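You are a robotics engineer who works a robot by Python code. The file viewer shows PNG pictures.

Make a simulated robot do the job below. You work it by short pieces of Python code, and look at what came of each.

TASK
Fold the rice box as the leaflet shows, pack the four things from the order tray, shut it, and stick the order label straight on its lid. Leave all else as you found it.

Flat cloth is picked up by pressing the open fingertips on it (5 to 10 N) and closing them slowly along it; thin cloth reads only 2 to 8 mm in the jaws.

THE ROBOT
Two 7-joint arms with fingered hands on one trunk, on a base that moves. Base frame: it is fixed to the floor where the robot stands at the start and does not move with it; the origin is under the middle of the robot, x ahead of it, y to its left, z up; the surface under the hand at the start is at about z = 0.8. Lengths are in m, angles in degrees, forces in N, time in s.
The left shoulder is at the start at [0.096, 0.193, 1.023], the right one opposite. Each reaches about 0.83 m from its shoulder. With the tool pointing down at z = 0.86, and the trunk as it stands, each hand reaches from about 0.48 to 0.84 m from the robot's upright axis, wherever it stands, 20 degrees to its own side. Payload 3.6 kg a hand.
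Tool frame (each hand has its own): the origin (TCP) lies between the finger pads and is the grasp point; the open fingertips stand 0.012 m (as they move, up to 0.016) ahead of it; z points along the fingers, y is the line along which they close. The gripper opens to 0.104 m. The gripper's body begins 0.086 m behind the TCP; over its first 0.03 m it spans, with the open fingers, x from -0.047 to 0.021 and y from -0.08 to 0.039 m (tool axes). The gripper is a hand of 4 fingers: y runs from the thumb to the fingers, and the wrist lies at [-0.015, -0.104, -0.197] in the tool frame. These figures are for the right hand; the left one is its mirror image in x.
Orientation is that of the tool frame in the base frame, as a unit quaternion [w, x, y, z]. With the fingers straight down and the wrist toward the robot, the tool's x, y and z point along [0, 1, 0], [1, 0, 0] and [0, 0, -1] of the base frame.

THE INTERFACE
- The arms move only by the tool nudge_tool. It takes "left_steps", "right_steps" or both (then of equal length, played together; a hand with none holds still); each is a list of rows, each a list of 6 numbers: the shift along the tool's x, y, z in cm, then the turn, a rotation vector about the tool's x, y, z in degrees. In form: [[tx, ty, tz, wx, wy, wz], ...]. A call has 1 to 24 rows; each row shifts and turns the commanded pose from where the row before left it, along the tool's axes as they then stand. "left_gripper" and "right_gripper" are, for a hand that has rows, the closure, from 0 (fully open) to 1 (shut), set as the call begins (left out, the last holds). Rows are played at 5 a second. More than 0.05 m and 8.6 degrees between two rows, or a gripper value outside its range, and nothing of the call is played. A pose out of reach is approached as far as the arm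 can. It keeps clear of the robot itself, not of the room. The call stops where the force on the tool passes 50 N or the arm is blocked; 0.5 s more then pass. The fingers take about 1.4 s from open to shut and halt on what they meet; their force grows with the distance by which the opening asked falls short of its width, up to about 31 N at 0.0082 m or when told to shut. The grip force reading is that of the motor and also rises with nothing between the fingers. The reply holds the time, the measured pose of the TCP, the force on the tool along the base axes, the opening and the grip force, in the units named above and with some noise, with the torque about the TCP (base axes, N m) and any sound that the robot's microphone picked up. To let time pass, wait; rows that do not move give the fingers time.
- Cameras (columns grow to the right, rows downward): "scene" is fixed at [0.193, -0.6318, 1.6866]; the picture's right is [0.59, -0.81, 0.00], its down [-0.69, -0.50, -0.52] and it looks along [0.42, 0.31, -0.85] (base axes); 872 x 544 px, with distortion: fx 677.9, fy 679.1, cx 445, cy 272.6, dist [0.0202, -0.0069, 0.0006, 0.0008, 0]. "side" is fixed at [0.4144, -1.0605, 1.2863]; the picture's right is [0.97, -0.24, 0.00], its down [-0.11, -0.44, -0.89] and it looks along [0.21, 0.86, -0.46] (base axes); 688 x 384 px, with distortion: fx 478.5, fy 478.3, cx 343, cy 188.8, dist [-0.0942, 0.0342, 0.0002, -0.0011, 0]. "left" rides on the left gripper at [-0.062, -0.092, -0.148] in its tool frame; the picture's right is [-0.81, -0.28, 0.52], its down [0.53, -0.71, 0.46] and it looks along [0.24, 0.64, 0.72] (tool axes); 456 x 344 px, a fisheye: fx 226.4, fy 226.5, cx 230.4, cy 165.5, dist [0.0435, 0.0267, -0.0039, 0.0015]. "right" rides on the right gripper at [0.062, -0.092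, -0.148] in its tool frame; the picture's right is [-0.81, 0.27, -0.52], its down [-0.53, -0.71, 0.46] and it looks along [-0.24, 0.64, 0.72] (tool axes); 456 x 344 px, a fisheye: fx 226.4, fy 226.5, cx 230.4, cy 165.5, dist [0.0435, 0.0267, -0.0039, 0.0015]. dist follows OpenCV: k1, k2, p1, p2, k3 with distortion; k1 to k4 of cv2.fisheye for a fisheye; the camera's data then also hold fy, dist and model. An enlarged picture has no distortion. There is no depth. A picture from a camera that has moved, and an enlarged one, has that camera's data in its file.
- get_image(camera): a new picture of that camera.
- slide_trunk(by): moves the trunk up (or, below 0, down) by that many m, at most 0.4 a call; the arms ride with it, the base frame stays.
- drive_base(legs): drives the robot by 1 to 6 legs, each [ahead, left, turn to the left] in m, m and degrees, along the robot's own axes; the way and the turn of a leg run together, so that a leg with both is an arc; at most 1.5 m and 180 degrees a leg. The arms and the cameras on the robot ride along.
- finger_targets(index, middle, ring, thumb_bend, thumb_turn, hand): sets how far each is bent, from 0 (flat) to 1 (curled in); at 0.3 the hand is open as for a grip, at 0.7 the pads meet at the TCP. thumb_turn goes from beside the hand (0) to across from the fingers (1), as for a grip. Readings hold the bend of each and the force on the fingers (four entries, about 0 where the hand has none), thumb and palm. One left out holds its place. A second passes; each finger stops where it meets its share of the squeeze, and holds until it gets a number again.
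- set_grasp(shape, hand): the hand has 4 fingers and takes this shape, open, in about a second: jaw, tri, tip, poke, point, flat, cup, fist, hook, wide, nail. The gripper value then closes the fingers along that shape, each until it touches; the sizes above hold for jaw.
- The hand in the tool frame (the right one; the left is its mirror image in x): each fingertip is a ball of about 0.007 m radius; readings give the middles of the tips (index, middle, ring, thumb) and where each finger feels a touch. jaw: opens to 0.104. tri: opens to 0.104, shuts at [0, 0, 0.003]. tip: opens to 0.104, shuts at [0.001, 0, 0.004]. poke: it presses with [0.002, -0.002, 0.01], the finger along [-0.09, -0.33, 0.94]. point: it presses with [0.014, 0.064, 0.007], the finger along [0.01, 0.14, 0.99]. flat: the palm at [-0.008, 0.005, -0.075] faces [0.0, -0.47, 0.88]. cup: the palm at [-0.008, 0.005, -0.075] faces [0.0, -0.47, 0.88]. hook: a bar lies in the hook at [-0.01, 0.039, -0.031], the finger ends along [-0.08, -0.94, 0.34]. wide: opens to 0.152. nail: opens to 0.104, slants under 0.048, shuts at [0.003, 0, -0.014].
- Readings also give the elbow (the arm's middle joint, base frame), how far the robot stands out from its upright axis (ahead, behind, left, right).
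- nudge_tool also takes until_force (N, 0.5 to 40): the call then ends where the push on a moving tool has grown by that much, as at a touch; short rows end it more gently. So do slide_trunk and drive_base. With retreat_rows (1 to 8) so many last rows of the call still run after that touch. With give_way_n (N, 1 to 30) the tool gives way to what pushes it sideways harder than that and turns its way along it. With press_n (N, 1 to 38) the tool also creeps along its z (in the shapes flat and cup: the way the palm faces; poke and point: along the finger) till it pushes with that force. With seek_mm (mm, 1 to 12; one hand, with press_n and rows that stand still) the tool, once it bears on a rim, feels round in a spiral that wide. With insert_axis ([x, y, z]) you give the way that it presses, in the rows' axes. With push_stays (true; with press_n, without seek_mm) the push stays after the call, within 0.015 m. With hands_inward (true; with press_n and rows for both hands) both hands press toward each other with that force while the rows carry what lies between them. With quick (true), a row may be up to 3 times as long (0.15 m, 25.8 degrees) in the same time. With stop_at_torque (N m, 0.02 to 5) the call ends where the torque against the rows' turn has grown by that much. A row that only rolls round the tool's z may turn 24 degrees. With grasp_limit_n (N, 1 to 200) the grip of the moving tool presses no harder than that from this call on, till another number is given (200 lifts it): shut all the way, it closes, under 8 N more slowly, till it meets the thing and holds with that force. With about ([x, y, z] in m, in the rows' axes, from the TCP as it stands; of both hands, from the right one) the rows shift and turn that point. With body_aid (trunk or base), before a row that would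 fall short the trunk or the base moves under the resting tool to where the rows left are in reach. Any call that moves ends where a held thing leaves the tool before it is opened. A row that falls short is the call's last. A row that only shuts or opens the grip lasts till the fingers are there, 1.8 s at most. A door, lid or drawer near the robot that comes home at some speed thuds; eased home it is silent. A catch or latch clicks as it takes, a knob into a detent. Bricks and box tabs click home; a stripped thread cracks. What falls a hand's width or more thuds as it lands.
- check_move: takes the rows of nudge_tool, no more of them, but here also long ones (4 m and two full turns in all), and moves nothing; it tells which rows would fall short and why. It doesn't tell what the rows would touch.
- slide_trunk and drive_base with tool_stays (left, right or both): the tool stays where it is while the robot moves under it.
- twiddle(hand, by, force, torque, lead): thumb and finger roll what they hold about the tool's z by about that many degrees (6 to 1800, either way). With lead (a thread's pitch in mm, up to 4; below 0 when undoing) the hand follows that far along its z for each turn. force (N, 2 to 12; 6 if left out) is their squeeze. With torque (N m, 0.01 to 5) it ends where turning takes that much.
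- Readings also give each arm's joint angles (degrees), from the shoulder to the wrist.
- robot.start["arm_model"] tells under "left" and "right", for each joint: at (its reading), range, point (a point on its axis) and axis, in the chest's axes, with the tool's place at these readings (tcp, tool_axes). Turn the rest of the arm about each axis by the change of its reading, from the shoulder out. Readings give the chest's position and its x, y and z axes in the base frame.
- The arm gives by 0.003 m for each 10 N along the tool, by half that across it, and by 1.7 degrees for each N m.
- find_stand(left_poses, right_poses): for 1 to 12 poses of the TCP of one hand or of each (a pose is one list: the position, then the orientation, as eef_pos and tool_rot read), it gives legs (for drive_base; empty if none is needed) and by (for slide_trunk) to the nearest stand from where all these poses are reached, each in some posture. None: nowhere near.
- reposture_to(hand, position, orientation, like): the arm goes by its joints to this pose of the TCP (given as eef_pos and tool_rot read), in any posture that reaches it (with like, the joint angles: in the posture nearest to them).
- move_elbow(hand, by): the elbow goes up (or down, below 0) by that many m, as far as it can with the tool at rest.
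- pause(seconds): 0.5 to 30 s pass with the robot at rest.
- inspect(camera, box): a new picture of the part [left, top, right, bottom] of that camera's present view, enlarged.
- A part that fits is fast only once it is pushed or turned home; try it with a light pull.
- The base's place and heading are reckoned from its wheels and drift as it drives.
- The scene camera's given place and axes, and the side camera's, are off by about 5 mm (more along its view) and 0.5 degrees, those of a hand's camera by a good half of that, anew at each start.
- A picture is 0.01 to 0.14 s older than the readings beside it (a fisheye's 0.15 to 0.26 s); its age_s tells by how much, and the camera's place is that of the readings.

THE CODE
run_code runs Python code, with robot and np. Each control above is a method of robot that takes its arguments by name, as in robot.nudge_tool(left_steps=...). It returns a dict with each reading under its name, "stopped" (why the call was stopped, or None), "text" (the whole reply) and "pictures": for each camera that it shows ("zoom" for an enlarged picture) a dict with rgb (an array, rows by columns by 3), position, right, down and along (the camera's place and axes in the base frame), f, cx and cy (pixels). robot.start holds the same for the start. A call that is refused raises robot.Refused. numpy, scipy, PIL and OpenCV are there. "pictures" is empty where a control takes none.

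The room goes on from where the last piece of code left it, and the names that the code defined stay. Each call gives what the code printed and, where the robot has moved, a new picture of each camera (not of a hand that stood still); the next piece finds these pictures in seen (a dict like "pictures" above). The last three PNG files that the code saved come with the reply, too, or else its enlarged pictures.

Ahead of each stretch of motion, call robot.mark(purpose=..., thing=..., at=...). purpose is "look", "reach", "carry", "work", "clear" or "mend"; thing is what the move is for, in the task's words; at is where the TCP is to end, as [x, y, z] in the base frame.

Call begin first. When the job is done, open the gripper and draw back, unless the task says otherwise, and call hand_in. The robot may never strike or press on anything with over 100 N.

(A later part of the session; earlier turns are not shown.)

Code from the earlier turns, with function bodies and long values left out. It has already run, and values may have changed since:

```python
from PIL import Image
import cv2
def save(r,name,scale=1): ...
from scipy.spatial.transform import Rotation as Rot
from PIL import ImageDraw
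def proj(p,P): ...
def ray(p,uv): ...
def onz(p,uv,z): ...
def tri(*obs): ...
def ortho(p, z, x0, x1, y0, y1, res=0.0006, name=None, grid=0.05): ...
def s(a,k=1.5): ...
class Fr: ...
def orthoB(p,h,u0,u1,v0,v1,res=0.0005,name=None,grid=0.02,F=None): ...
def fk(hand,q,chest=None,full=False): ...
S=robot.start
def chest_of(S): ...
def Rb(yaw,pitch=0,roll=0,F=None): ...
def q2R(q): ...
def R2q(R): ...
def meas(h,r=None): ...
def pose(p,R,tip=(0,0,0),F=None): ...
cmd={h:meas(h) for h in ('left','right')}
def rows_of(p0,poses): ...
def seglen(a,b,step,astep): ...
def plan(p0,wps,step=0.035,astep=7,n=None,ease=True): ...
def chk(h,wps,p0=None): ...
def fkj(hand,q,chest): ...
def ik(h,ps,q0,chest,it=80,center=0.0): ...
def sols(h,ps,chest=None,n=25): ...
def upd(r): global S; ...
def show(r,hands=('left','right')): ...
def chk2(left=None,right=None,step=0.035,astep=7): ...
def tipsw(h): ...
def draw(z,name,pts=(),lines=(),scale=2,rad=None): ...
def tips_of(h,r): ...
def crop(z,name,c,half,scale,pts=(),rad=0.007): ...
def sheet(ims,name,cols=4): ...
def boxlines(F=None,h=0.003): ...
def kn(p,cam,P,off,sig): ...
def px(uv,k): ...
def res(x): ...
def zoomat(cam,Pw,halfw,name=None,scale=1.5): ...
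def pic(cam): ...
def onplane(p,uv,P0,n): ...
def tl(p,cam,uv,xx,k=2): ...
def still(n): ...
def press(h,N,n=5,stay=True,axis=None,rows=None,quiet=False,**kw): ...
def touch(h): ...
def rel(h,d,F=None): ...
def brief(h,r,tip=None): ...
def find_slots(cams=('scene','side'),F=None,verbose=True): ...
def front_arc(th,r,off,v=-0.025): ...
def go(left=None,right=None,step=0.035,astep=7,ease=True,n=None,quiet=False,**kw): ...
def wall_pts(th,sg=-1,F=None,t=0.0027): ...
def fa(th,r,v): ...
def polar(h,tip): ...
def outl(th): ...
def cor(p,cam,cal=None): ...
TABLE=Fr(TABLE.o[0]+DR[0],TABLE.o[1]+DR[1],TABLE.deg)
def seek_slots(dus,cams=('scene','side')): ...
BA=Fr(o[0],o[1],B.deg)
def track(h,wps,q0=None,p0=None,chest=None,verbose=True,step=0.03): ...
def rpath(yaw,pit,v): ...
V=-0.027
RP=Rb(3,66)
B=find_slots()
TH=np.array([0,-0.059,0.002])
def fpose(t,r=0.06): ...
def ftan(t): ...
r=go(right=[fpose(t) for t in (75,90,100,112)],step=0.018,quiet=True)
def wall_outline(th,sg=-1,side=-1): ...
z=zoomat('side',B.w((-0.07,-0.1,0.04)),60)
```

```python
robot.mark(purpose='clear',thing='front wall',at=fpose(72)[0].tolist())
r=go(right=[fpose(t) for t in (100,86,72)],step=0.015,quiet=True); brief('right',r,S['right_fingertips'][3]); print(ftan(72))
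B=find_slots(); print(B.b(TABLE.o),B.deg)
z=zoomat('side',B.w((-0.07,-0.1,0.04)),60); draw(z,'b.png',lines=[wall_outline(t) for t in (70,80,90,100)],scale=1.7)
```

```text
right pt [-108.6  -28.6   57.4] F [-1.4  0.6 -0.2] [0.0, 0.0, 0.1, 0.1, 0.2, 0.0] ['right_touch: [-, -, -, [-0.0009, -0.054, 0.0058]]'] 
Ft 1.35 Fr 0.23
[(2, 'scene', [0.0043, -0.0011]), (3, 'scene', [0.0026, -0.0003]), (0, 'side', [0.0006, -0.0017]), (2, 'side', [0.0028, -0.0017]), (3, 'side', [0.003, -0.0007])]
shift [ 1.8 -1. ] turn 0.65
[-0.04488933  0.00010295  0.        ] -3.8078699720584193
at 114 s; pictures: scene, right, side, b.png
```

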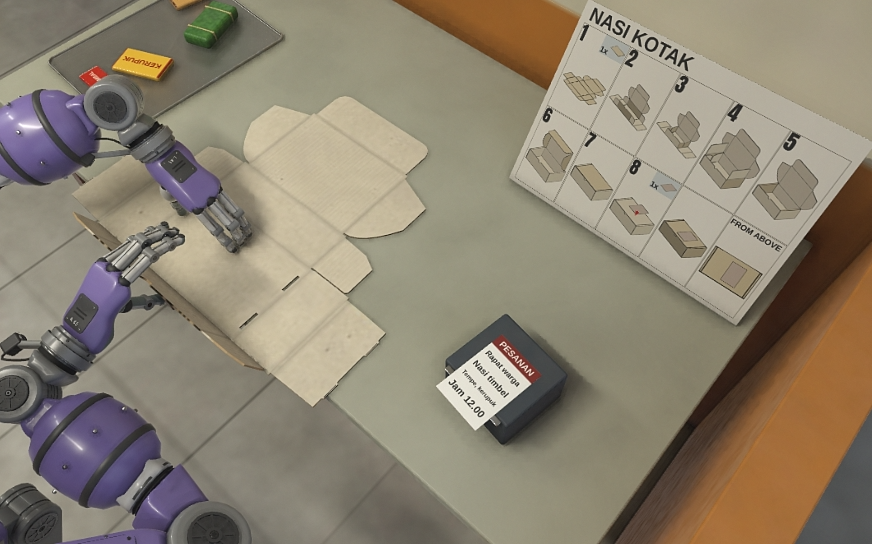

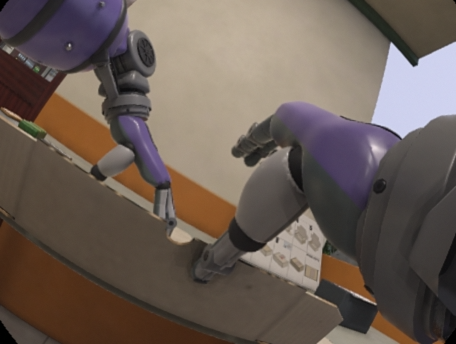

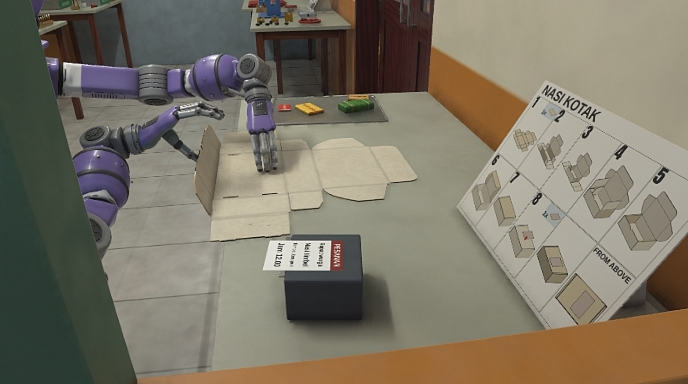

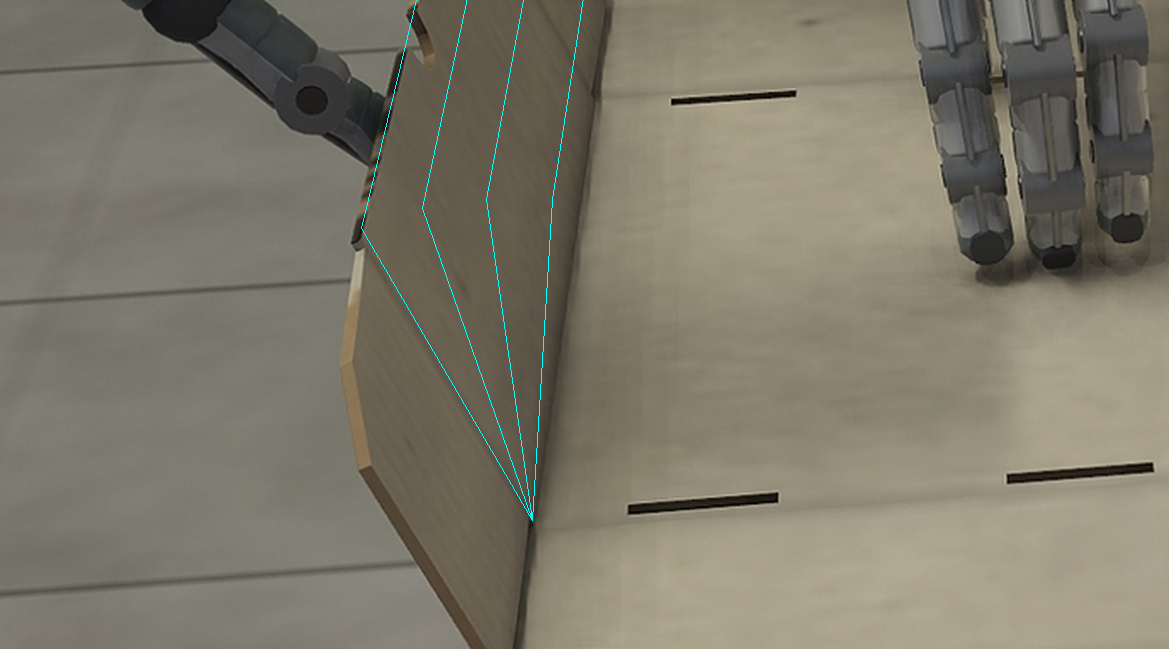

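```python
robot.mark(purpose='work',thing='front wall (fold up)',at=fpose(133)[0].tolist())
r=go(right=[fpose(t,0.058) for t in (90,105,120,133)],step=0.018,quiet=True); brief('right',r,S['right_fingertips'][3]); print(ftan(130))
z=zoomat('side',B.w((-0.07,-0.1,0.04)),60); draw(z,'a.png',lines=[wall_outline(t) for t in (110,120,130,140)],scale=1.5)
robot.mark(purpose='clear',thing='front wall',at=fpose(72)[0].tolist())
r=go(right=[fpose(t) for t in (115,95,74)],step=0.022,quiet=True); brief('right',r,S['right_fingertips'][3]); print(ftan(72))
B=find_slots(); print(B.b(TABLE.o),B.deg)
z=zoomat('side',B.w((-0.07,-0.1,0.04)),60); draw(z,'b.png',lines=[wall_outline(t) for t in (70,80,90,100)],scale=1.5)
```

```text
right pt [-49.2 -27.7  53.9] F [-5.9 -0.7  0.7] [0.1, 0.0, 0.0, 0.1, 4.9, 0.1] ['right_touch: [-, -, -, [-0.0024, -0.0624, 0.0076]]'] 
Ft 4.94 Fr -3.24
right pt [-105.9  -28.8   57.8] F [ 0.5 -1.  -0.4] [0.1, 0.0, 0.0, 0.1, 0.0, 0.0] [] 
Ft -0.32 Fr -0.52
[(3, 'scene', [0.0018, -0.0001]), (3, 'side', [0.0025, -0.0006])]
shift [ 2.2 -0.3] turn 0.00
[-0.04706182  0.00044402  0.        ] -3.8078699720584193
at 117 s; pictures: scene, right, side, a.png, b.png
```

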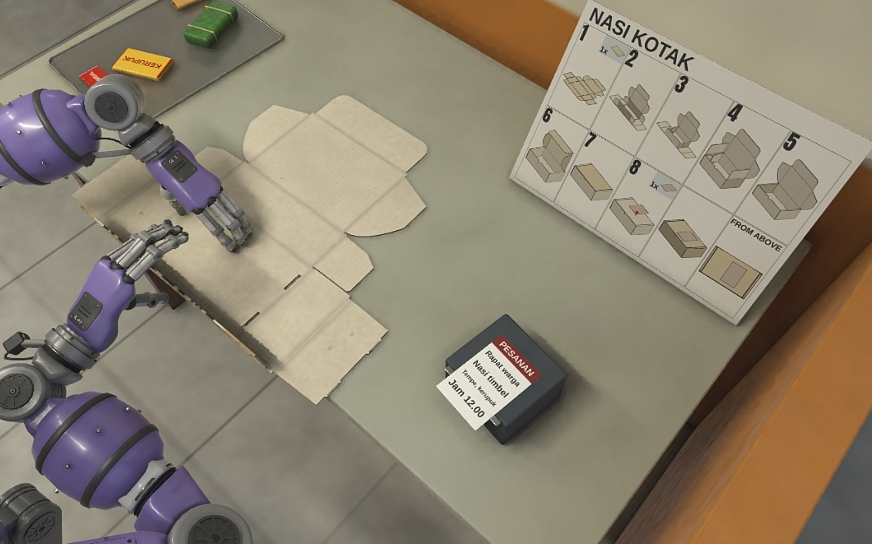

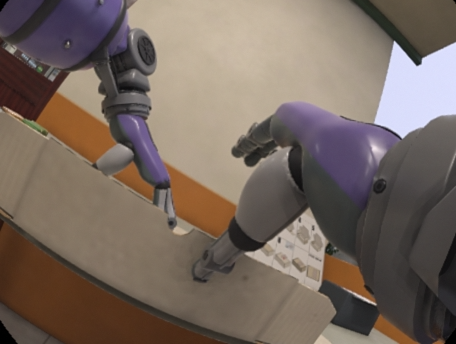

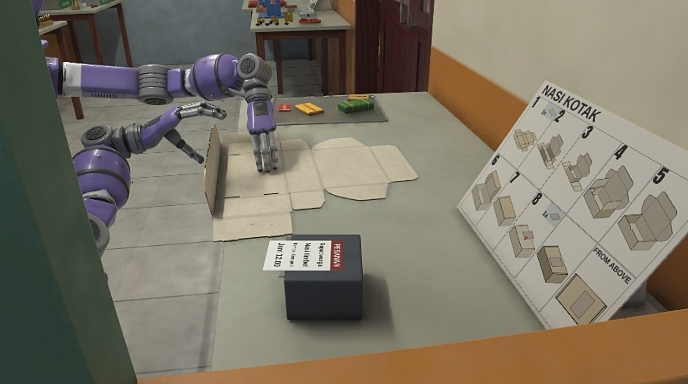

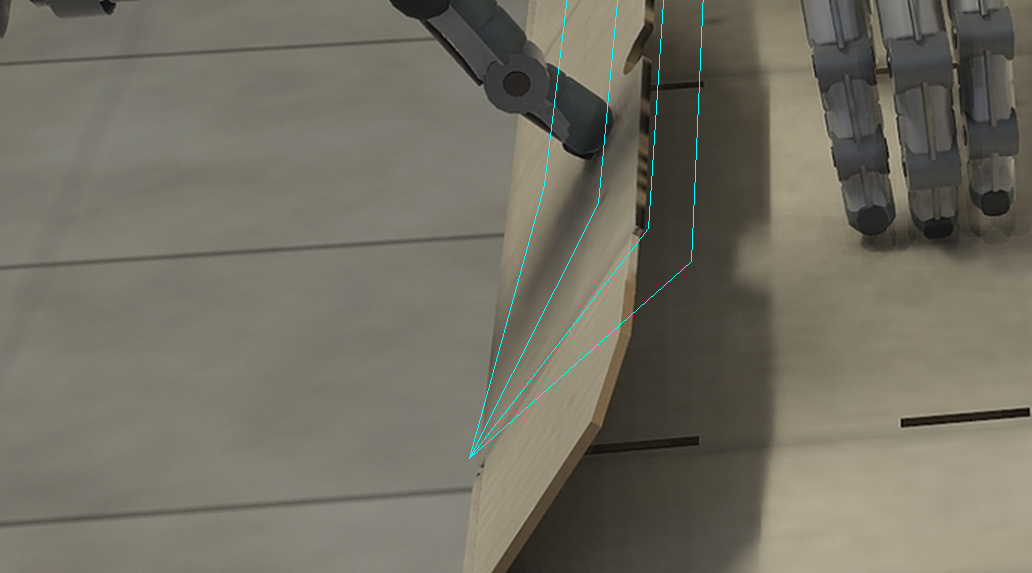

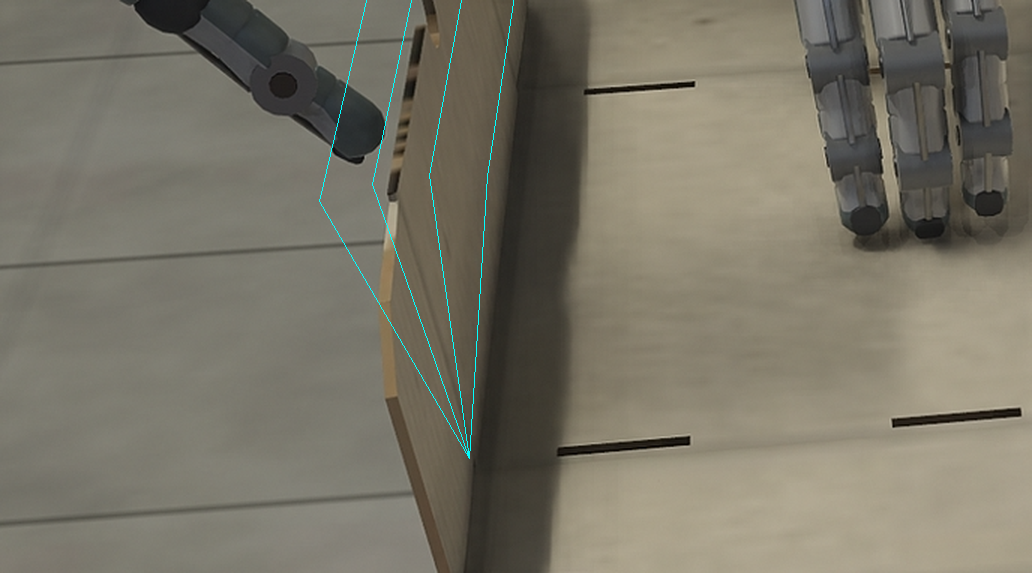

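```python
T_=0.0027
def hinge(p,axis,deg):
    M=np.eye(4); R=Rot.from_rotvec(np.array(axis,float)*np.radians(deg)).as_matrix(); M[:3,:3]=R; p=np.array(p,float); M[:3,3]=p-R@p; return M
ANG=dict(front=84,back=0,lid=0,tuck=0,eFL=0,eFR=0,eBL=0,eBR=0,dL=0,dR=0,sL=0,sR=0,bL=0,bR=0,iL=0,iR=0,tilt=0)
def boxT(A):
    T={}; e=B.b(TABLE.o)[0]
    T['base']=hinge((e,0,0),(0,-1,0),A['tilt'])
    T['front']=T['base']@hinge((-0.079,0,T_),(0,1,0),A['front']); T['back']=T['base']@hinge((0.079,0,T_),(0,-1,0),A['back'])
    T['lid']=T['back']@hinge((0.156,0,T_),(0,-1,0),A['lid']); T['tuck']=T['lid']@hinge((0.308,0,T_),(0,-1,0),A['tuck'])
    for s_,n in((1,'L'),(-1,'R')):
        T['eF'+n]=T['front']@hinge((0,s_*0.119,T_),(s_,0,0),A['eF'+n]); T['eB'+n]=T['back']@hinge((0,s_*0.119,T_),(s_,0,0),A['eB'+n])
        T['d'+n]=T['lid']@hinge((0,s_*0.111,T_),(s_,0,0),A['d'+n]); T['s'+n]=T['base']@hinge((0,s_*0.122,T_),(s_,0,0),A['s'+n])
        T['b'+n]=T['s'+n]@hinge((0,s_*0.201,T_),(s_,0,0),A['b'+n]); T['i'+n]=T['b'+n]@hinge((0,s_*0.207,T_),(s_,0,0),A['i'+n])
    return T
rect=lambda u0,u1,v0,v1:[(u0,v0),(u1,v0),(u1,v1),(u0,v1)]
POLY={'base':rect(-.079,.079,-.122,.122),'front':rect(-.157,-.079,-.121,.121),'back':rect(.079,.156,-.121,.121),'lid':rect(.156,.308,-.112,.112),
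 'tuck':[(.308,-.107),(.362,-.107),(.376,-.101),(.381,-.088),(.381,.088),(.376,.101),(.362,.107),(.308,.107)]}
for s_,n in((1,'L'),(-1,'R')):
    ear=[(.082,.119),(.154,.119),(.151,.171),(.139,.195),(.087,.195),(.082,.191)]
    POLY['eF'+n]=[(-u,s_*v) for u,v in ear]; POLY['eB'+n]=[(u,s_*v) for u,v in ear]
    POLY['d'+n]=[(u,s_*v) for u,v in [(0.159,.111),(0.161,.125),(0.170,.14),(0.19,.16),(0.223,.181),(0.279,.181),(0.303,.111)]]
    POLY['s'+n]=rect(-.079,.079,s_*.122,s_*.201); POLY['b'+n]=rect(-.076,.076,s_*.201,s_*.207); POLY['i'+n]=[(-.076,s_*.207),(.076,s_*.207),(.073,s_*.284),(-.073,s_*.284)]
def AA(**k): A=dict(ANG); A.update(k); return A
def ppt(name,u,v,n=0.0,A=None):   # point of a panel, n along its inner normal from the inner face; box frame
    return (boxT(A or ANG)[name]@np.array([u,v,T_+n,1]))[:3]
def model_lines(A=None,only=None):
    T=boxT(A or ANG); L=[]
    for k,p in POLY.items():
        if only and k not in only: continue
        p=np.array(p+[p[0]]); q=np.concatenate([np.linspace(p[i],p[i+1],5) for i in range(len(p)-1)])
        L.append(B.w((np.c_[q,np.full(len(q),T_),np.ones(len(q))]@T[k].T)[:,:3]))
    return L
def poly_dist(Pb,A):  # Pb Nx3 in box frame -> dict of distances to the panels' mid planes
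    T=boxT(A); out={}
    for k,p in POLY.items():
        q=(np.c_[Pb,np.ones(len(Pb))]@np.linalg.inv(T[k]).T)[:,:3]; c=(np.array(p)*1000).astype(np.float32)
        d=np.array([max(0,-cv2.pointPolygonTest(c,(float(a*1000),float(b*1000)),True)) for a,b in q[:,:2]])/1000
        out[k]=np.hypot(d,q[:,2]-T_/2)-T_/2
    return out
# hand as spheres (right hand; mirrored for the left)
MCP=np.array([[0.009,0.024,-0.071],[-0.010,0.027,-0.071],[-0.029,0.024,-0.072]]); CMC=np.array([0.006,-0.038,-0.100])
def chain(a,b,L,bend_dir):
    a=np.array(a);b=np.array(b); d=np.linalg.norm(b-a); e=(b-a)/d; n=bend_dir-e*(bend_dir@e); n/=np.linalg.norm(n)
    best=None
    for ph in np.radians(np.arange(0,125,1.0)):
        an=np.array([0,ph,1.75*ph]); P=np.cumsum(np.c_[np.cos(an),-np.sin(an)]*np.array(L)[:,None],0); err=abs(np.linalg.norm(P[-1])-d)
        if best is None or err<best[0]: best=(err,P)
    P=best[1]; t=-np.arctan2(P[-1,1],P[-1,0]); P=P@np.array([[np.cos(t),np.sin(t)],[-np.sin(t),np.cos(t)]])*d/np.linalg.norm(P[-1])
    return [a]+[a+e*x+n*y for x,y in P]
def hand_spheres(h,tips):
    tips=np.array(tips,float).copy(); m=np.array([-1,1,1]) if h=='left' else np.ones(3); tips*=m; out=[]
    def seg(a,b,r0,r1,name,n=4):
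        for t in np.linspace(0,1,n): out.append((name,np.array(a)+(np.array(b)-np.array(a))*t,r0+(r1-r0)*t))
    for i,nm in enumerate(('idx','mid','ring')):
        e=tips[i]-MCP[i]; J=chain(MCP[i],tips[i],[[0.042,0.026,0.019],[0.046,0.029,0.019],[0.042,0.027,0.019]][i],np.array([0,e[2],-e[1]]))
        seg(J[0],J[1],.0095,.0085,nm+'1',5);seg(J[1],J[2],.0085,.0078,nm+'2');seg(J[2],J[3],.0078,.0072,nm+'3',3)
    J=chain(CMC,tips[3],[0.050,0.036,0.023],np.array([0.5,-1,0.0]) if tips[3][0]<0.025 else np.array([1,-0.3,0.0]))
    seg(J[0],J[1],.017,.013,'th1');seg(J[1],J[2],.0095,.0088,'th2');seg(J[2],J[3],.0088,.0076,'th3',3)
    for x in(0.006,-0.012,-0.03): seg((x,-0.04,-0.117),(x,0.018,-0.078),.019,.015,'palm')
    seg((-0.015,-0.052,-0.128),(-0.015,-0.085,-0.172),.033,.038,'cuff',3); out.append(('wrist',np.array([-0.015,-0.104,-0.197]),0.052))
    out.append(('cam',np.array([0.065,-0.100,-0.157]),0.022))
    return [o[0] for o in out],np.array([o[1] for o in out])*m,np.array([o[2] for o in out])
def clear(h,ps,tips,A,skip=(),top=3,table=True):
    nm,C,r=tips if isinstance(tips,tuple) else hand_spheres(h,tips); Pb=B.b(ps[0]+C@ps[1].T); D=poly_dist(Pb,A); res={}
    if table:
        e=B.b(TABLE.o)[0]; D['TABLE']=np.hypot(np.maximum(e-Pb[:,0],0),np.maximum(Pb[:,2],0))
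    for k,d in D.items():
        if k in skip: continue
        i=np.argmin(d-r); res[k]=(round((d-r)[i]*1000),nm[i])
    return sorted([(v[0],k,v[1]) for k,v in res.items()])[:top]
def draw_model(z,name,A=None,hands=('left','right'),scale=1.5,only=None):
    I=Image.fromarray(z['rgb']); I=I.resize((int(I.width*scale),int(I.height*scale)),Image.LANCZOS); D=ImageDraw.Draw(I,'RGBA')
    f=lambda P:(proj(z,P)+0.5)*scale-0.5
    for L in model_lines(A,only):
        if (((L-z['position'])@z['along'])>0.01).all(): D.line([tuple(x) for x in f(L)],fill=(0,255,255,200),width=1)
    for h in hands:
        nm,C,r=hand_spheres(h,S[h+'_fingertips']); P,R=meas(h)
        for c,r_ in zip(P+C@R.T,r):
            u,v=f(c)[0]; k=r_*z['f']*scale/((c-z['position'])@z['along']); D.ellipse([u-k,v-k,u+k,v+k],outline=(255,0,0,130))
    I.save(name)
z=zoomat('side',B.w((0.0,0.0,0.09)),170); draw_model(z,'a.png',scale=2)
z=zoomat('scene',B.w((0.03,0.0,0.05)),260); draw_model(z,'b.png',scale=1.6)
```

```text
at 120 s; pictures: a.png, b.png
```

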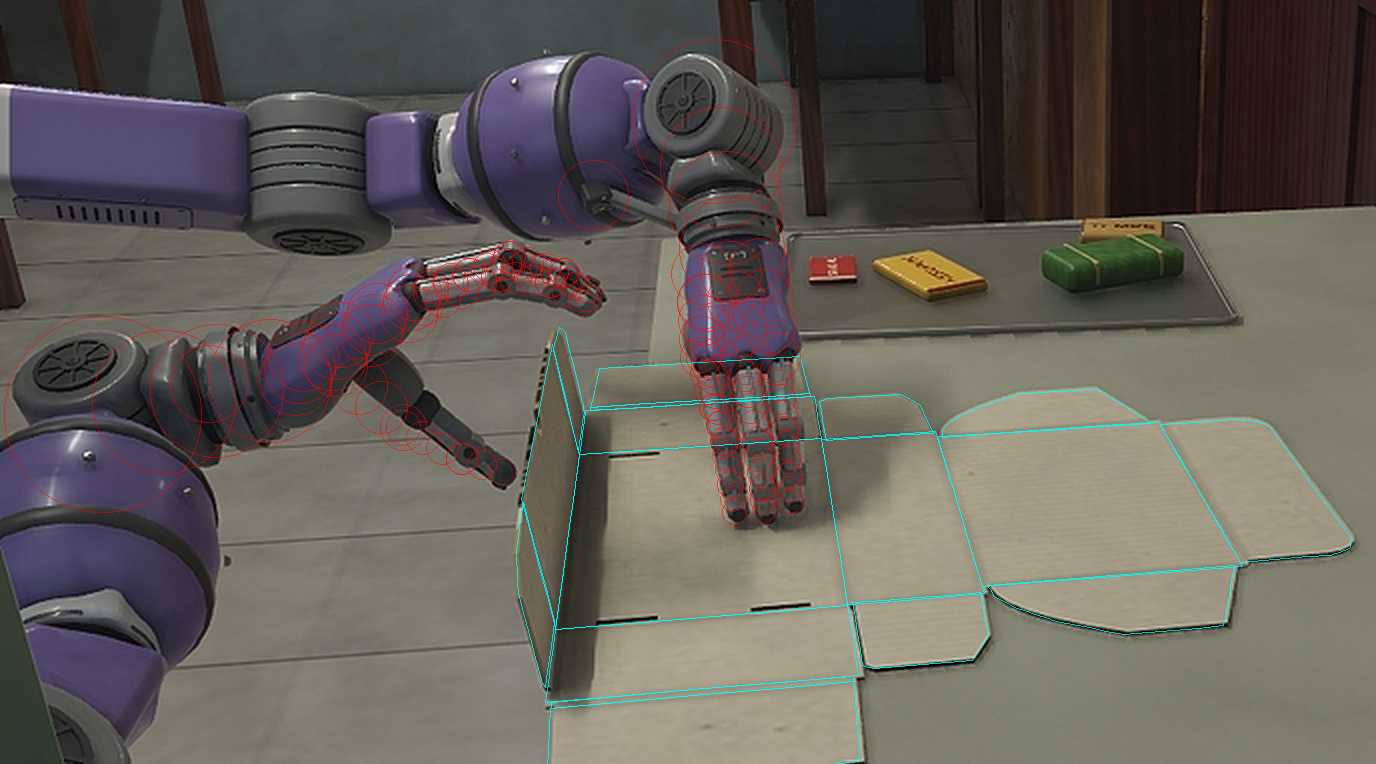

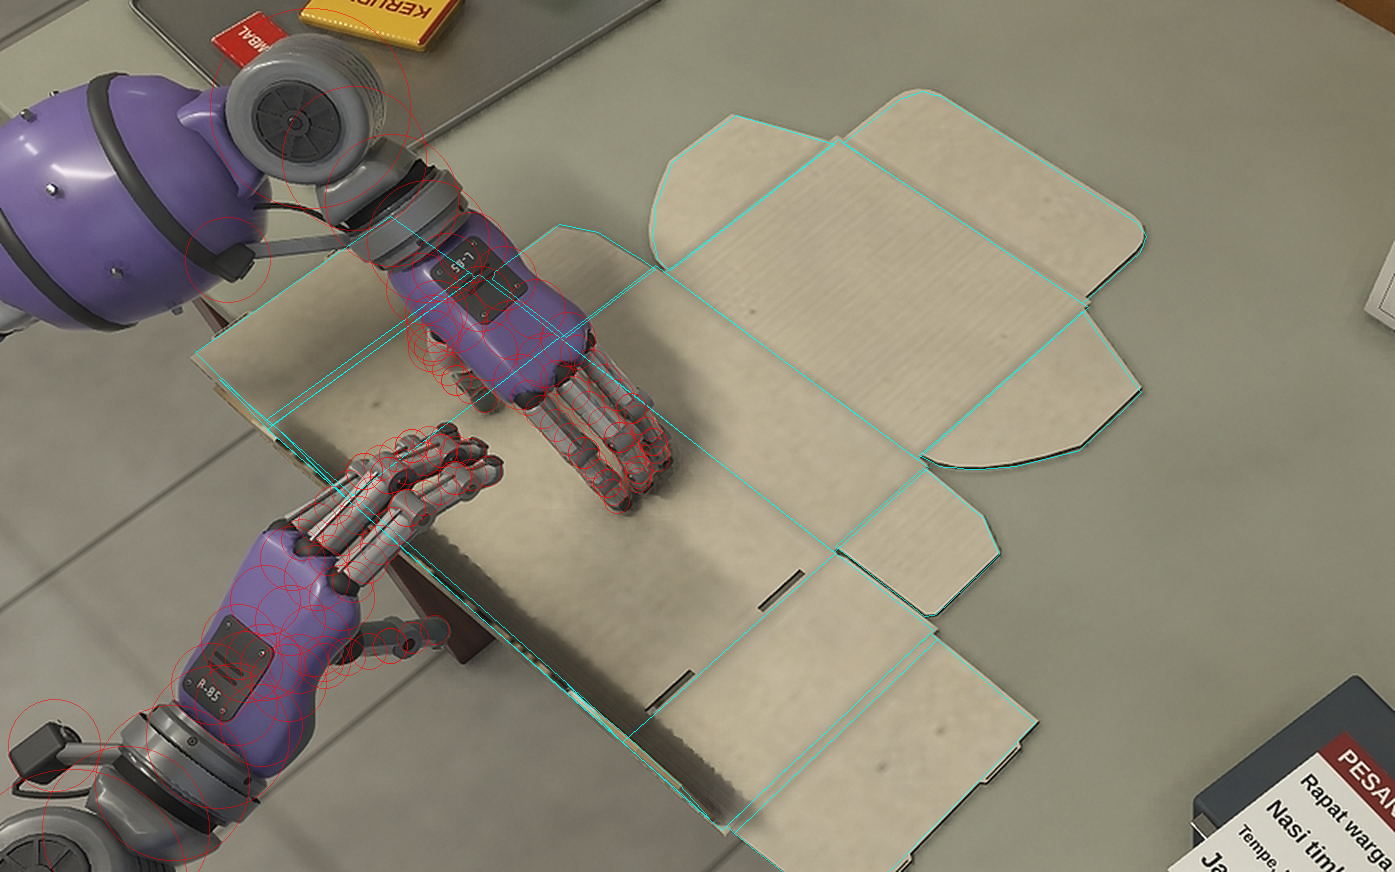

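```python
def hand_spheres(h,tips):
    tips=np.array(tips,float).copy(); m=np.array([-1,1,1]) if h=='left' else np.ones(3); tips*=m; out=[]
    def seg(a,b,r0,r1,name,n=4):
        for t in np.linspace(0,1,n): out.append((name,np.array(a)+(np.array(b)-np.array(a))*t,r0+(r1-r0)*t))
    for i,nm in enumerate(('idx','mid','ring')):
        e=tips[i]-MCP[i]; J=chain(MCP[i],tips[i],[[0.042,0.026,0.019],[0.046,0.029,0.019],[0.042,0.027,0.019]][i],np.array([0,e[2],-e[1]]))
        seg(J[0],J[1],.0095,.0085,nm+'1',5);seg(J[1],J[2],.0085,.0078,nm+'2');seg(J[2],J[3],.0078,.0072,nm+'3',3)
    J=chain(CMC,tips[3],[0.045,0.036,0.023],np.array([0.3,-1,0.0]) if tips[3][0]<0.025 else np.array([1,-0.3,0.0]))
    seg(J[0],J[1],.017,.013,'th1');seg(J[1],J[2],.0095,.0088,'th2');seg(J[2],J[3],.0088,.0076,'th3',3)
    for x in(0.006,-0.012,-0.03): seg((x,-0.04,-0.117),(x,0.018,-0.078),.019,.015,'palm')
    seg((-0.015,-0.052,-0.128),(-0.015,-0.085,-0.172),.033,.035,'cuff',3); out.append(('wrist',np.array([-0.015,-0.104,-0.197]),0.045))
    out.append(('cam',np.array([0.066,-0.098,-0.155]),0.018))
    return [o[0] for o in out],np.array([o[1] for o in out])*m,np.array([o[2] for o in out])
JAW=np.array([[0.006,0.059,0.003],[-0.011,0.059,0.004],[-0.028,0.06,0],[0,-0.06,0.002]]); JAWS=np.array([[0.006,0.007,0.004],[-0.011,0.007,0.004],[-0.027,0.008,0],[0,-0.008,0.003]])
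FLAT=np.array([[0.0121,0.0965,-0.0241],[-0.0106,0.1055,-0.0198],[-0.032,0.0973,-0.0241],[0.040,0.0556,-0.0474]])
def mir(h,t): return np.array(t)*([-1,1,1] if h=='left' else 1)
def jaw(h,c=0): return hand_spheres(h,mir(h,JAW+(JAWS-JAW)*c))
HFL=hand_spheres('left',mir('left',FLAT)); HJR=jaw('right')
def Rfn(f,n,ft=(0,0.84,0.54),F=None):
    F=F or B
    f=np.array(f,float);f/=np.linalg.norm(f); n=np.array(n,float);n-=f*(n@f);n/=np.linalg.norm(n)
    ft=np.array(ft,float);ft/=np.linalg.norm(ft); nt=np.array([0,ft[2],-ft[1]])
    return F.R@np.stack([f,n,np.cross(f,n)],1)@np.stack([ft,nt,np.cross(ft,nt)],1).T
LM=mir('left',FLAT[1])
def spat(th,r,al,ga,roll=None,v=0.085,gap=0.0):
    t=np.radians(th); N=np.array([-np.sin(t),0,np.cos(t)]); rho=np.array([np.cos(t),0,np.sin(t)])
    f=np.array([0,-1,0])*np.cos(np.radians(al))+rho*np.sin(np.radians(al))+N*np.tan(np.radians(ga))
    ro=np.radians(th if roll is None else roll)
    return pose(np.array([0.079,v,T_])+rho*r-N*(T_+0.008+gap),Rfn(f,(-np.sin(ro),0,np.cos(ro))),LM)
SW=[(15,0.17,25,-6,10),(30,0.165,20,2,25),(45,0.155,12,6,43),(60,0.145,3,8,60),(80,0.13,-5,8,80),(100,0.115,-12,8,97),(115,0.11,-18,8,108),(130,0.11,-24,8,120)]
chv=(chest_of(S)[0]+B.R@np.array([0.15,0,0]),chest_of(S)[1])
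for a in SW: print(a[0],clear('left',spat(*a),HFL,AA(back=a[0]),top=4),'wrist',(B.b(spat(*a)[0]+spat(*a)[1]@np.array([0.015,-0.104,-0.197]))).round(3))
pre=spat(15,0.135,25,-6,10,v=0.2)
sh=lambda ps:(ps[0]+B.R@np.array([0.15,0,0]),ps[1])
Q,E=track('left',[pre]+[spat(*a) for a in SW],p0=sh(cmd['left']),chest=chv); print(Q[::4].round().astype(int))
for yaw,v in((5,0.06),(0,0.05),(12,0.07)):
    RS=[pose((-0.085,v,0.10),Rb(yaw,0)),pose((-0.086,v,0.062),Rb(yaw,0)),pose((-0.103,v,0.047),Rb(yaw,3)),pose((-0.069,v,0.012),Rb(yaw,-3))]
    Q,E=track('right',RS[1:],p0=RS[0],q0=[120,25,-70,120,50,-100,70],chest=chv); print(Q[[0,-1]].round().astype(int))
    print(clear('right',RS[-1],HJR,AA(back=128),top=5))
```

```text
15 [(-10, 'dL', 'mid1'), (-8, 'lid', 'idx2'), (5, 'TABLE', 'th1'), (5, 'iL', 'cam')] wrist [0.127 0.33  0.07 ]
30 [(-18, 'TABLE', 'cam'), (-4, 'dL', 'idx1'), (-3, 'lid', 'idx2'), (1, 'iL', 'cam')] wrist [0.139 0.344 0.055]
45 [(-16, 'TABLE', 'cam'), (0, 'dL', 'mid2'), (0, 'lid', 'mid2'), (17, 'back', 'th3')] wrist [0.155 0.354 0.073]
60 [(1, 'dL', 'mid2'), (1, 'lid', 'mid2'), (13, 'TABLE', 'cam'), (18, 'eBL', 'th3')] wrist [0.158 0.359 0.113]
80 [(1, 'dL', 'mid2'), (1, 'lid', 'mid2'), (15, 'eBL', 'th3'), (24, 'back', 'th3')] wrist [0.119 0.358 0.156]
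100 [(1, 'dL', 'idx2'), (1, 'lid', 'mid2'), (10, 'eBL', 'th3'), (12, 'back', 'idx3')] wrist [0.061 0.352 0.18 ]
115 [(0, 'dL', 'idx2'), (0, 'lid', 'idx3'), (7, 'eBL', 'th3'), (9, 'back', 'idx3')] wrist [0.006 0.343 0.192]
130 [(-1, 'dL', 'idx2'), (-1, 'lid', 'idx3'), (10, 'back', 'idx3'), (10, 'eBL', 'th3')] wrist [-0.058  0.331  0.189]
left err 0.0000 min margins [63, 43, 92, 26, 49, 30, 13] end [59, 38, -1, 118, 97, -67, -159] elbow z min 0.81
[[ 107   21  -55   58   95  -78  -60]
 [  93   36  -41   62  106  -69  -75]
 [  86   35  -31   54  113  -67  -87]
 [  87   26  -29   54  111  -64  -94]
 [  94   20  -21   38  115  -80 -129]
 [  91   25  -18   57  113  -84 -145]
 [  77   33  -11   91  107  -77 -154]]
right err 0.0000 min margins [35, 34, 48, 8, 100, 5, 52] end [135, 15, -99, 130, 61, -94, 115] elbow z min 1.05
[[ 130   13  -82  133   64 -110  112]
 [ 135   15  -99  130   61  -94  115]]
[(-5, 'base', 'mid3'), (-2, 'TABLE', 'mid3'), (6, 'front', 'th1'), (15, 'tuck', 'wrist'), (27, 'lid', 'mid1')]
right err 0.0000 min margins [33, 34, 47, 7, 97, 4, 46] end [137, 15, -100, 131, 63, -95, 121] elbow z min 1.06
[[ 133   13  -84  134   67 -111  118]
 [ 137   15 -100  131   63  -95  121]]
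[(-5, 'base', 'mid3'), (-2, 'TABLE', 'mid3'), (6, 'front', 'th1'), (17, 'tuck', 'wrist'), (27, 'lid', 'mid1')]
right err 0.0000 min margins [39, 35, 52, 7, 104, 4, 62] end [131, 16, -95, 130, 58, -94, 106] elbow z min 1.02
[[ 125   13  -78  133   60 -111  102]
 [ 131   16  -95  130   58  -94  106]]
[(-5, 'base', 'mid3'), (-2, 'TABLE', 'mid3'), (6, 'front', 'th1'), (12, 'tuck', 'wrist'), (26, 'sL', 'idx3')]
at 120 s; pictures: none, as the robot has not moved
```

```python
from scipy.optimize import minimize
def clr_all(ps,H,A,extra_table=0.0):
    nm,C,r=H; Pb=B.b(ps[0]+C@ps[1].T); D={k:d-r for k,d in poly_dist(Pb,A).items()}
    e=B.b(TABLE.o)[0]; D['TABLE']=np.hypot(np.maximum(e-Pb[:,0],0),np.maximum(Pb[:,2]-np.where(Pb[:,1]>0.30,0.012,0),0))-r
    return D,Pb
def spat2(th,r,al,ga,roll,v=0.085):
    # slide along the normal till the fingers just touch the lid from outside
    ps=spat(th,r,al,ga,roll,v); nm,C,rr=HFL; Pb=B.b(ps[0]+C@ps[1].T); t=np.radians(th); N=np.array([-np.sin(t),0,np.cos(t)])
    n=(Pb-[0.079,0,T_])@N+T_+rr; m=Pb[:,1]<0.113
    return (ps[0]-B.R@N*n[m].max(),ps[1])
isfing=np.array([n[:3] in('idx','mid','rin') for n in HFL[0]])
SW2=[];prev=np.array([0.18,22,-4,8.])
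for th,rt,rollt in [(15,.18,8),(25,.18,12),(35,.175,20),(48,.165,35),(62,.15,52),(80,.135,72),(100,.12,90),(115,.115,102),(130,.11,112)]:
    def cost(x):
        r=x[0]/1000; ps=spat2(th,r,x[1],x[2],x[3]); D,Pb=clr_all(ps,HFL,AA(back=th)); c=0
        for k in('TABLE','iL','sL'): c+=(np.maximum(0.016-D[k][~isfing],0)**2).sum()*1e6
        for k in('eBL','back','dL'): c+=(np.maximum(0.004-D[k][~isfing],0)**2).sum()*3e5
        c+=(np.maximum(-D['dL'][isfing],0)**2).sum()*5e4
        c+=np.maximum(Pb[-2,0]-0.16,0)**2*1e6
        return c+((x[0]-rt*1000)/8)**2+((x[1]-prev[1]+4)/7)**2+((x[2]-6)/5)**2+((x[3]-rollt)/5)**2
    o=minimize(cost,[rt*1000,prev[1],prev[2],rollt],method='Nelder-Mead',options=dict(maxfev=200,xatol=0.3,fatol=0.05,initial_simplex=np.array([rt*1000,prev[1],prev[2],rollt])+np.r_[np.zeros((1,4)),np.diag([6,-5,3,-4])]))
    prev=np.r_[o.x[0]/1000,o.x[1:]]; SW2.append((th,*prev)); ps=spat2(*SW2[-1])
    print(np.round(SW2[-1],3),clear('left',ps,HFL,AA(back=th),top=5),(B.b(ps[0]+ps[1]@np.array([0.015,-0.104,-0.197]))).round(3))
Q,E=track('left',[spat(15,0.135,25,-6,8,v=0.2)]+[spat2(*a) for a in SW2],p0=sh(cmd['left']),chest=chv); print(Q[::4].round().astype(int))
```

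```text
[ 15.      0.171  13.591 -21.54   23.047] [(-9, 'dL', 'ring2'), (-2, 'lid', 'ring2'), (10, 'TABLE', 'idx3'), (26, 'back', 'th3'), (28, 'eBL', 'th3')] [0.16  0.318 0.138]
[ 25.      0.169   8.271 -35.861   6.894] [(-10, 'dL', 'ring1'), (-5, 'lid', 'idx2'), (30, 'TABLE', 'mid3'), (30, 'back', 'th3'), (32, 'eBL', 'th3')] [0.16  0.287 0.2  ]
[ 35.      0.175   2.909 -37.141  13.611] [(-10, 'dL', 'ring1'), (-5, 'lid', 'idx2'), (36, 'tuck', 'ring2'), (41, 'back', 'th3'), (43, 'eBL', 'th3')] [0.146 0.284 0.228]
[ 48.      0.165  -2.153 -37.827  28.714] [(-10, 'dL', 'ring1'), (-5, 'lid', 'idx2'), (34, 'back', 'th3'), (36, 'eBL', 'th3'), (39, 'tuck', 'ring2')] [0.096 0.28  0.244]
[ 62.      0.15   -6.845 -37.712  43.276] [(-10, 'dL', 'ring1'), (-4, 'lid', 'idx2'), (22, 'back', 'th3'), (24, 'eBL', 'th3'), (49, 'tuck', 'ring1')] [0.038 0.278 0.242]
[ 80.      0.12  -15.133 -24.361  68.703] [(-9, 'dL', 'mid1'), (-3, 'lid', 'idx2'), (3, 'eBL', 'th3'), (17, 'back', 'th3'), (70, 'tuck', 'ring1')] [-0.004  0.308  0.213]
[100.      0.115 -20.043 -24.428  89.39 ] [(-9, 'dL', 'mid1'), (-3, 'lid', 'mid2'), (4, 'eBL', 'th3'), (17, 'back', 'idx3'), (70, 'tuck', 'ring1')] [-0.074  0.301  0.185]
[ 1.15000e+02  1.12000e-01 -2.30040e+01 -2.44130e+01  1.03763e+02] [(-9, 'dL', 'mid1'), (-3, 'lid', 'mid2'), (4, 'eBL', 'th3'), (15, 'back', 'idx3'), (62, 'TABLE', 'cam')] [-0.119  0.296  0.147]
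[ 1.30000e+02  1.09000e-01 -2.75150e+01 -2.47620e+01  1.16879e+02] [(-9, 'dL', 'mid1'), (-4, 'lid', 'mid2'), (7, 'eBL', 'th3'), (14, 'back', 'idx3'), (29, 'eFL', 'palm')] [-0.159  0.286  0.101]
left err 0.0000 min margins [62, 44, 92, 7, 50, 37, 76] end [31, 58, -9, 137, 22, -6, -88] elbow z min 0.85
[[107  21 -55  58  95 -78 -60]
 [ 93  36 -41  61 106 -70 -74]
 [ 91  35 -34  52 108 -70 -89]
 [104  29 -48  55  92 -71 -70]
 [106  38 -50  79  84 -68 -58]
 [ 95  52 -46 104  79 -51 -71]
 [ 82  62 -40 118  80 -32 -96]
 [ 42  64 -16 135  31 -10 -85]]
at 120 s; pictures: none, as the robot has not moved
```

```python
SW2=[(15,.175,24,-8,2),(25,.17,20,-4,4),(35,.165,15,0,12),(48,.158,9,4,30),(62,.148,2,7,50),(80,.135,-5,8,72),(100,.12,-12,8,90),(115,.115,-16,8,101),(130,.11,-20,8,110)]
for a in SW2:
    ps=spat2(*a); print(a,clear('left',ps,HFL,AA(back=a[0]),top=6),(B.b(ps[0]+ps[1]@np.array([0.015,-0.104,-0.197]))).round(3))
for d in (0.15,0.165):
    chv=(chest_of(S)[0]+B.R@np.array([d,0,0]),chest_of(S)[1]); sh=lambda ps:(ps[0]+B.R@np.array([d,0,0]),ps[1])
    Q,E=track('left',[spat(15,0.135,25,-6,8,v=0.2)]+[spat2(*a) for a in SW2],p0=sh(cmd['left']),chest=chv)
    v=0.07; RS=[pose((-0.085,v,0.10),Rb(5,0)),pose((-0.086,v,0.062),Rb(5,0)),pose((-0.103,v,0.047),Rb(5,3)),pose((-0.069,v,0.012),Rb(5,-3))]
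    Q,E=track('right',RS[1:],p0=RS[0],q0=[120,25,-70,120,50,-100,70],chest=chv)
```

```text
(15, 0.175, 24, -8, 2) [(-9, 'dL', 'palm'), (-1, 'lid', 'th3'), (3, 'TABLE', 'th1'), (13, 'eBL', 'th1'), (15, 'iL', 'cam'), (20, 'back', 'th3')] [0.142 0.332 0.07 ]
(25, 0.17, 20, -4, 4) [(-5, 'dL', 'th3'), (0, 'lid', 'idx2'), (11, 'TABLE', 'cuff'), (16, 'iL', 'cam'), (18, 'eBL', 'th1'), (19, 'back', 'th3')] [0.152 0.343 0.068]
(35, 0.165, 15, 0, 12) [(-5, 'dL', 'th3'), (0, 'lid', 'idx2'), (14, 'TABLE', 'cam'), (19, 'back', 'th3'), (20, 'eBL', 'th3'), (26, 'iL', 'cam')] [0.164 0.352 0.076]
(48, 0.158, 9, 4, 30) [(-1, 'dL', 'th3'), (0, 'lid', 'idx2'), (16, 'TABLE', 'cam'), (18, 'eBL', 'th3'), (19, 'back', 'th3'), (44, 'iL', 'cam')] [0.169 0.358 0.097]
(62, 0.148, 2, 7, 50) [(-1, 'dL', 'idx2'), (-1, 'lid', 'idx2'), (16, 'eBL', 'th3'), (21, 'back', 'th3'), (32, 'TABLE', 'cam'), (55, 'tuck', 'ring3')] [0.16  0.359 0.13 ]
(80, 0.135, -5, 8, 72) [(-1, 'dL', 'idx2'), (0, 'lid', 'idx3'), (12, 'eBL', 'th3'), (22, 'back', 'th3'), (59, 'TABLE', 'cam'), (63, 'tuck', 'ring2')] [0.122 0.357 0.166]
(100, 0.12, -12, 8, 90) [(-1, 'dL', 'idx2'), (0, 'lid', 'idx3'), (7, 'eBL', 'th3'), (16, 'back', 'idx3'), (74, 'tuck', 'ring2'), (76, 'sL', 'th3')] [0.062 0.351 0.19 ]
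(115, 0.115, -16, 8, 101) [(0, 'dL', 'idx2'), (0, 'lid', 'idx3'), (6, 'eBL', 'th3'), (13, 'back', 'idx3'), (73, 'sL', 'th3'), (76, 'TABLE', 'th3')] [0.009 0.345 0.194]
(130, 0.11, -20, 8, 110) [(0, 'dL', 'idx2'), (0, 'lid', 'idx3'), (5, 'eBL', 'th3'), (10, 'back', 'idx3'), (63, 'sL', 'th3'), (66, 'TABLE', 'th3')] [-0.046  0.337  0.183]
left err 0.0000 min margins [63, 43, 92, 29, 49, 29, 19] end [61, 41, -5, 114, 101, -64, -153] elbow z min 0.82
right err 0.0000 min margins [35, 32, 48, 9, 100, 5, 52] end [135, 13, -99, 128, 62, -94, 115] elbow z min 1.05
left err 0.0000 min margins [63, 45, 92, 26, 48, 31, 20] end [58, 43, -3, 118, 102, -63, -152] elbow z min 0.82
right err 0.0000 min margins [32, 30, 47, 8, 97, 5, 48] end [137, 11, -100, 130, 63, -94, 119] elbow z min 1.06
at 120 s; pictures: none, as the robot has not moved
```

```python
def flatpose(p,yaw,slope,roll):
    y=np.radians(yaw); s_=np.radians(slope); f=np.array([np.cos(y)*np.cos(s_),np.sin(y)*np.cos(s_),-np.sin(s_)]); ro=np.radians(roll)
    return pose(p,Rfn(f,(-np.sin(ro),0,np.cos(ro))),LM)
for tilt in (18,22):
  for p,yaw,sl,ro in [((0.215,0.205,0.03),-70,12,0),((0.235,0.145,0.03),-70,12,0),((0.255,0.085,0.03),-70,12,0),((0.25,0.085,0.04),-72,10,0)]:
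    ps=flatpose(p,yaw,sl,ro); print(tilt,p,clear('left',ps,HFL,AA(tilt=tilt),top=5),(B.b(ps[0]+ps[1]@np.array([0.015,-0.104,-0.197]))).round(3))
ps=flatpose((0.25,0.085,0.04),-72,10,0)
for t in (8,10,12,14): print('rest',t,clear('left',ps,HFL,AA(tilt=t),top=4))
ps=flatpose((0.215,0.205,0.03),-70,12,0); print('flat blank',clear('left',ps,HFL,AA(),top=4))
d=0.155; chv=(chest_of(S)[0]+B.R@np.array([d,0,0]),chest_of(S)[1]); sh=lambda ps:(ps[0]+B.R@np.array([d,0,0]),ps[1])
Q,E=track('left',[flatpose((0.215,0.205,0.03),-70,12,0),flatpose((0.25,0.085,0.04),-72,10,0)]+[spat2(*a) for a in SW2[1:]],p0=sh(cmd['left']),chest=chv)
pt=pic('side'); orthoB(pt,0.008,0.0,0.48,0.25,0.68,res=0.0006,name='a.png',grid=0.05)
```

```text
18 (0.215, 0.205, 0.03) [(23, 'TABLE', 'mid3'), (45, 'eBL', 'th3'), (51, 'dL', 'mid3'), (68, 'iL', 'th1'), (77, 'bL', 'th3')] [0.131 0.45  0.122]
18 (0.235, 0.145, 0.03) [(23, 'TABLE', 'mid3'), (29, 'dL', 'idx1'), (29, 'eBL', 'th3'), (54, 'lid', 'idx3'), (57, 'iL', 'cam')] [0.151 0.39  0.122]
18 (0.255, 0.085, 0.03) [(12, 'dL', 'palm'), (23, 'TABLE', 'mid3'), (30, 'lid', 'th3'), (35, 'eBL', 'th1'), (38, 'iL', 'cam')] [0.171 0.33  0.122]
18 (0.25, 0.085, 0.04) [(6, 'dL', 'palm'), (22, 'lid', 'th3'), (33, 'TABLE', 'mid3'), (33, 'eBL', 'th1'), (34, 'back', 'th3')] [0.173 0.335 0.122]
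22 (0.215, 0.205, 0.03) [(23, 'TABLE', 'mid3'), (52, 'eBL', 'th3'), (66, 'dL', 'idx3'), (70, 'iL', 'th1'), (80, 'bL', 'th3')] [0.131 0.45  0.122]
22 (0.235, 0.145, 0.03) [(23, 'TABLE', 'mid3'), (41, 'eBL', 'th3'), (45, 'dL', 'idx1'), (53, 'iL', 'cam'), (68, 'back', 'th3')] [0.151 0.39  0.122]
22 (0.255, 0.085, 0.03) [(23, 'TABLE', 'mid3'), (28, 'dL', 'palm'), (34, 'iL', 'cam'), (44, 'eBL', 'th1'), (46, 'lid', 'th3')] [0.171 0.33  0.122]
22 (0.25, 0.085, 0.04) [(23, 'dL', 'palm'), (33, 'TABLE', 'mid3'), (37, 'iL', 'cam'), (38, 'lid', 'th3'), (41, 'eBL', 'th1')] [0.173 0.335 0.122]
rest 8 [(-9, 'lid', 'mid3'), (-7, 'dL', 'ring2'), (26, 'back', 'th3'), (28, 'eBL', 'th3')]
rest 10 [(-10, 'dL', 'ring1'), (-8, 'lid', 'idx2'), (24, 'back', 'th3'), (26, 'eBL', 'th3')]
rest 12 [(-13, 'dL', 'palm'), (-1, 'lid', 'idx2'), (24, 'back', 'th3'), (26, 'eBL', 'th3')]
rest 14 [(-10, 'dL', 'palm'), (8, 'lid', 'th3'), (26, 'back', 'th3'), (28, 'eBL', 'th2')]
flat blank [(23, 'TABLE', 'mid3'), (30, 'dL', 'mid3'), (50, 'eBL', 'idx3'), (73, 'iL', 'th3')]
left err 0.0000 min margins [61, 43, 92, 28, 49, 30, 19] end [60, 42, -4, 116, 101, -64, -153] elbow z min 0.82
at 122 s; pictures: a.png
```

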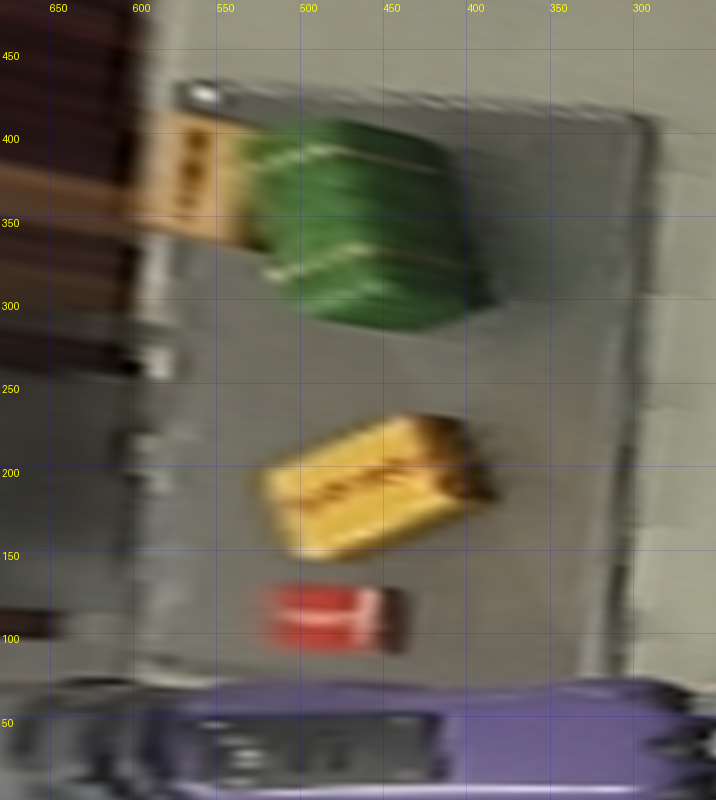

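```python
d=0.155; VR=0.065
back=lambda ps,dz=0:(ps[0]-B.R@np.array([d,0,-dz]),ps[1])
Lentry=flatpose((0.215,0.205,0.03),-70,12,0); Rabove=pose((-0.085,VR,0.11),Rb(5,0))
wl=[rel('left',(0,0,0.035)),back(Lentry,0.035)]; wr=[pose((-0.17,-0.01,0.10),Rb(3,35)),back(Rabove)]
chk2(left=wl,right=wr)
for ps in plan(cmd['left'],wl,n=8): print(clear('left',ps,jaw('left'),AA(),top=2),end=' ')
print()
for ps in plan(cmd['right'],wr,n=8): print(clear('right',ps,HJR,AA(),top=1),end=' ')
```

```text
['right hand would fall short: row 3, 4, 5, 11 (row 3: joint 4 at its end (1 is at the shoulder); short by 0.018 m and 5.0 degrees; another posture of the arm reaches the last pose; with body_aid the robot looks for a place from which the rows are in reach)']
[(17, 'base', 'th3'), (18, 'sL', 'th3')] [(27, 'sL', 'th3'), (30, 'TABLE', 'th3')] [(18, 'sL', 'th3'), (20, 'TABLE', 'th3')] [(8, 'iL', 'th3'), (9, 'bL', 'th3')] [(-1, 'iL', 'th3'), (2, 'TABLE', 'th3')] [(-8, 'TABLE', 'th3'), (-7, 'iL', 'th3')] [(-8, 'TABLE', 'th3'), (18, 'iL', 'mid3')] [(-8, 'TABLE', 'th3'), (16, 'iL', 'mid3')] 
[(32, 'front', 'th3')] [(57, 'front', 'mid3')] [(50, 'front', 'mid3')] [(52, 'front', 'mid3')] [(58, 'front', 'mid3')] [(67, 'front', 'mid3')] [(79, 'front', 'ring3')] [(85, 'front', 'mid2')]
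at 124 s; pictures: scene, side
```

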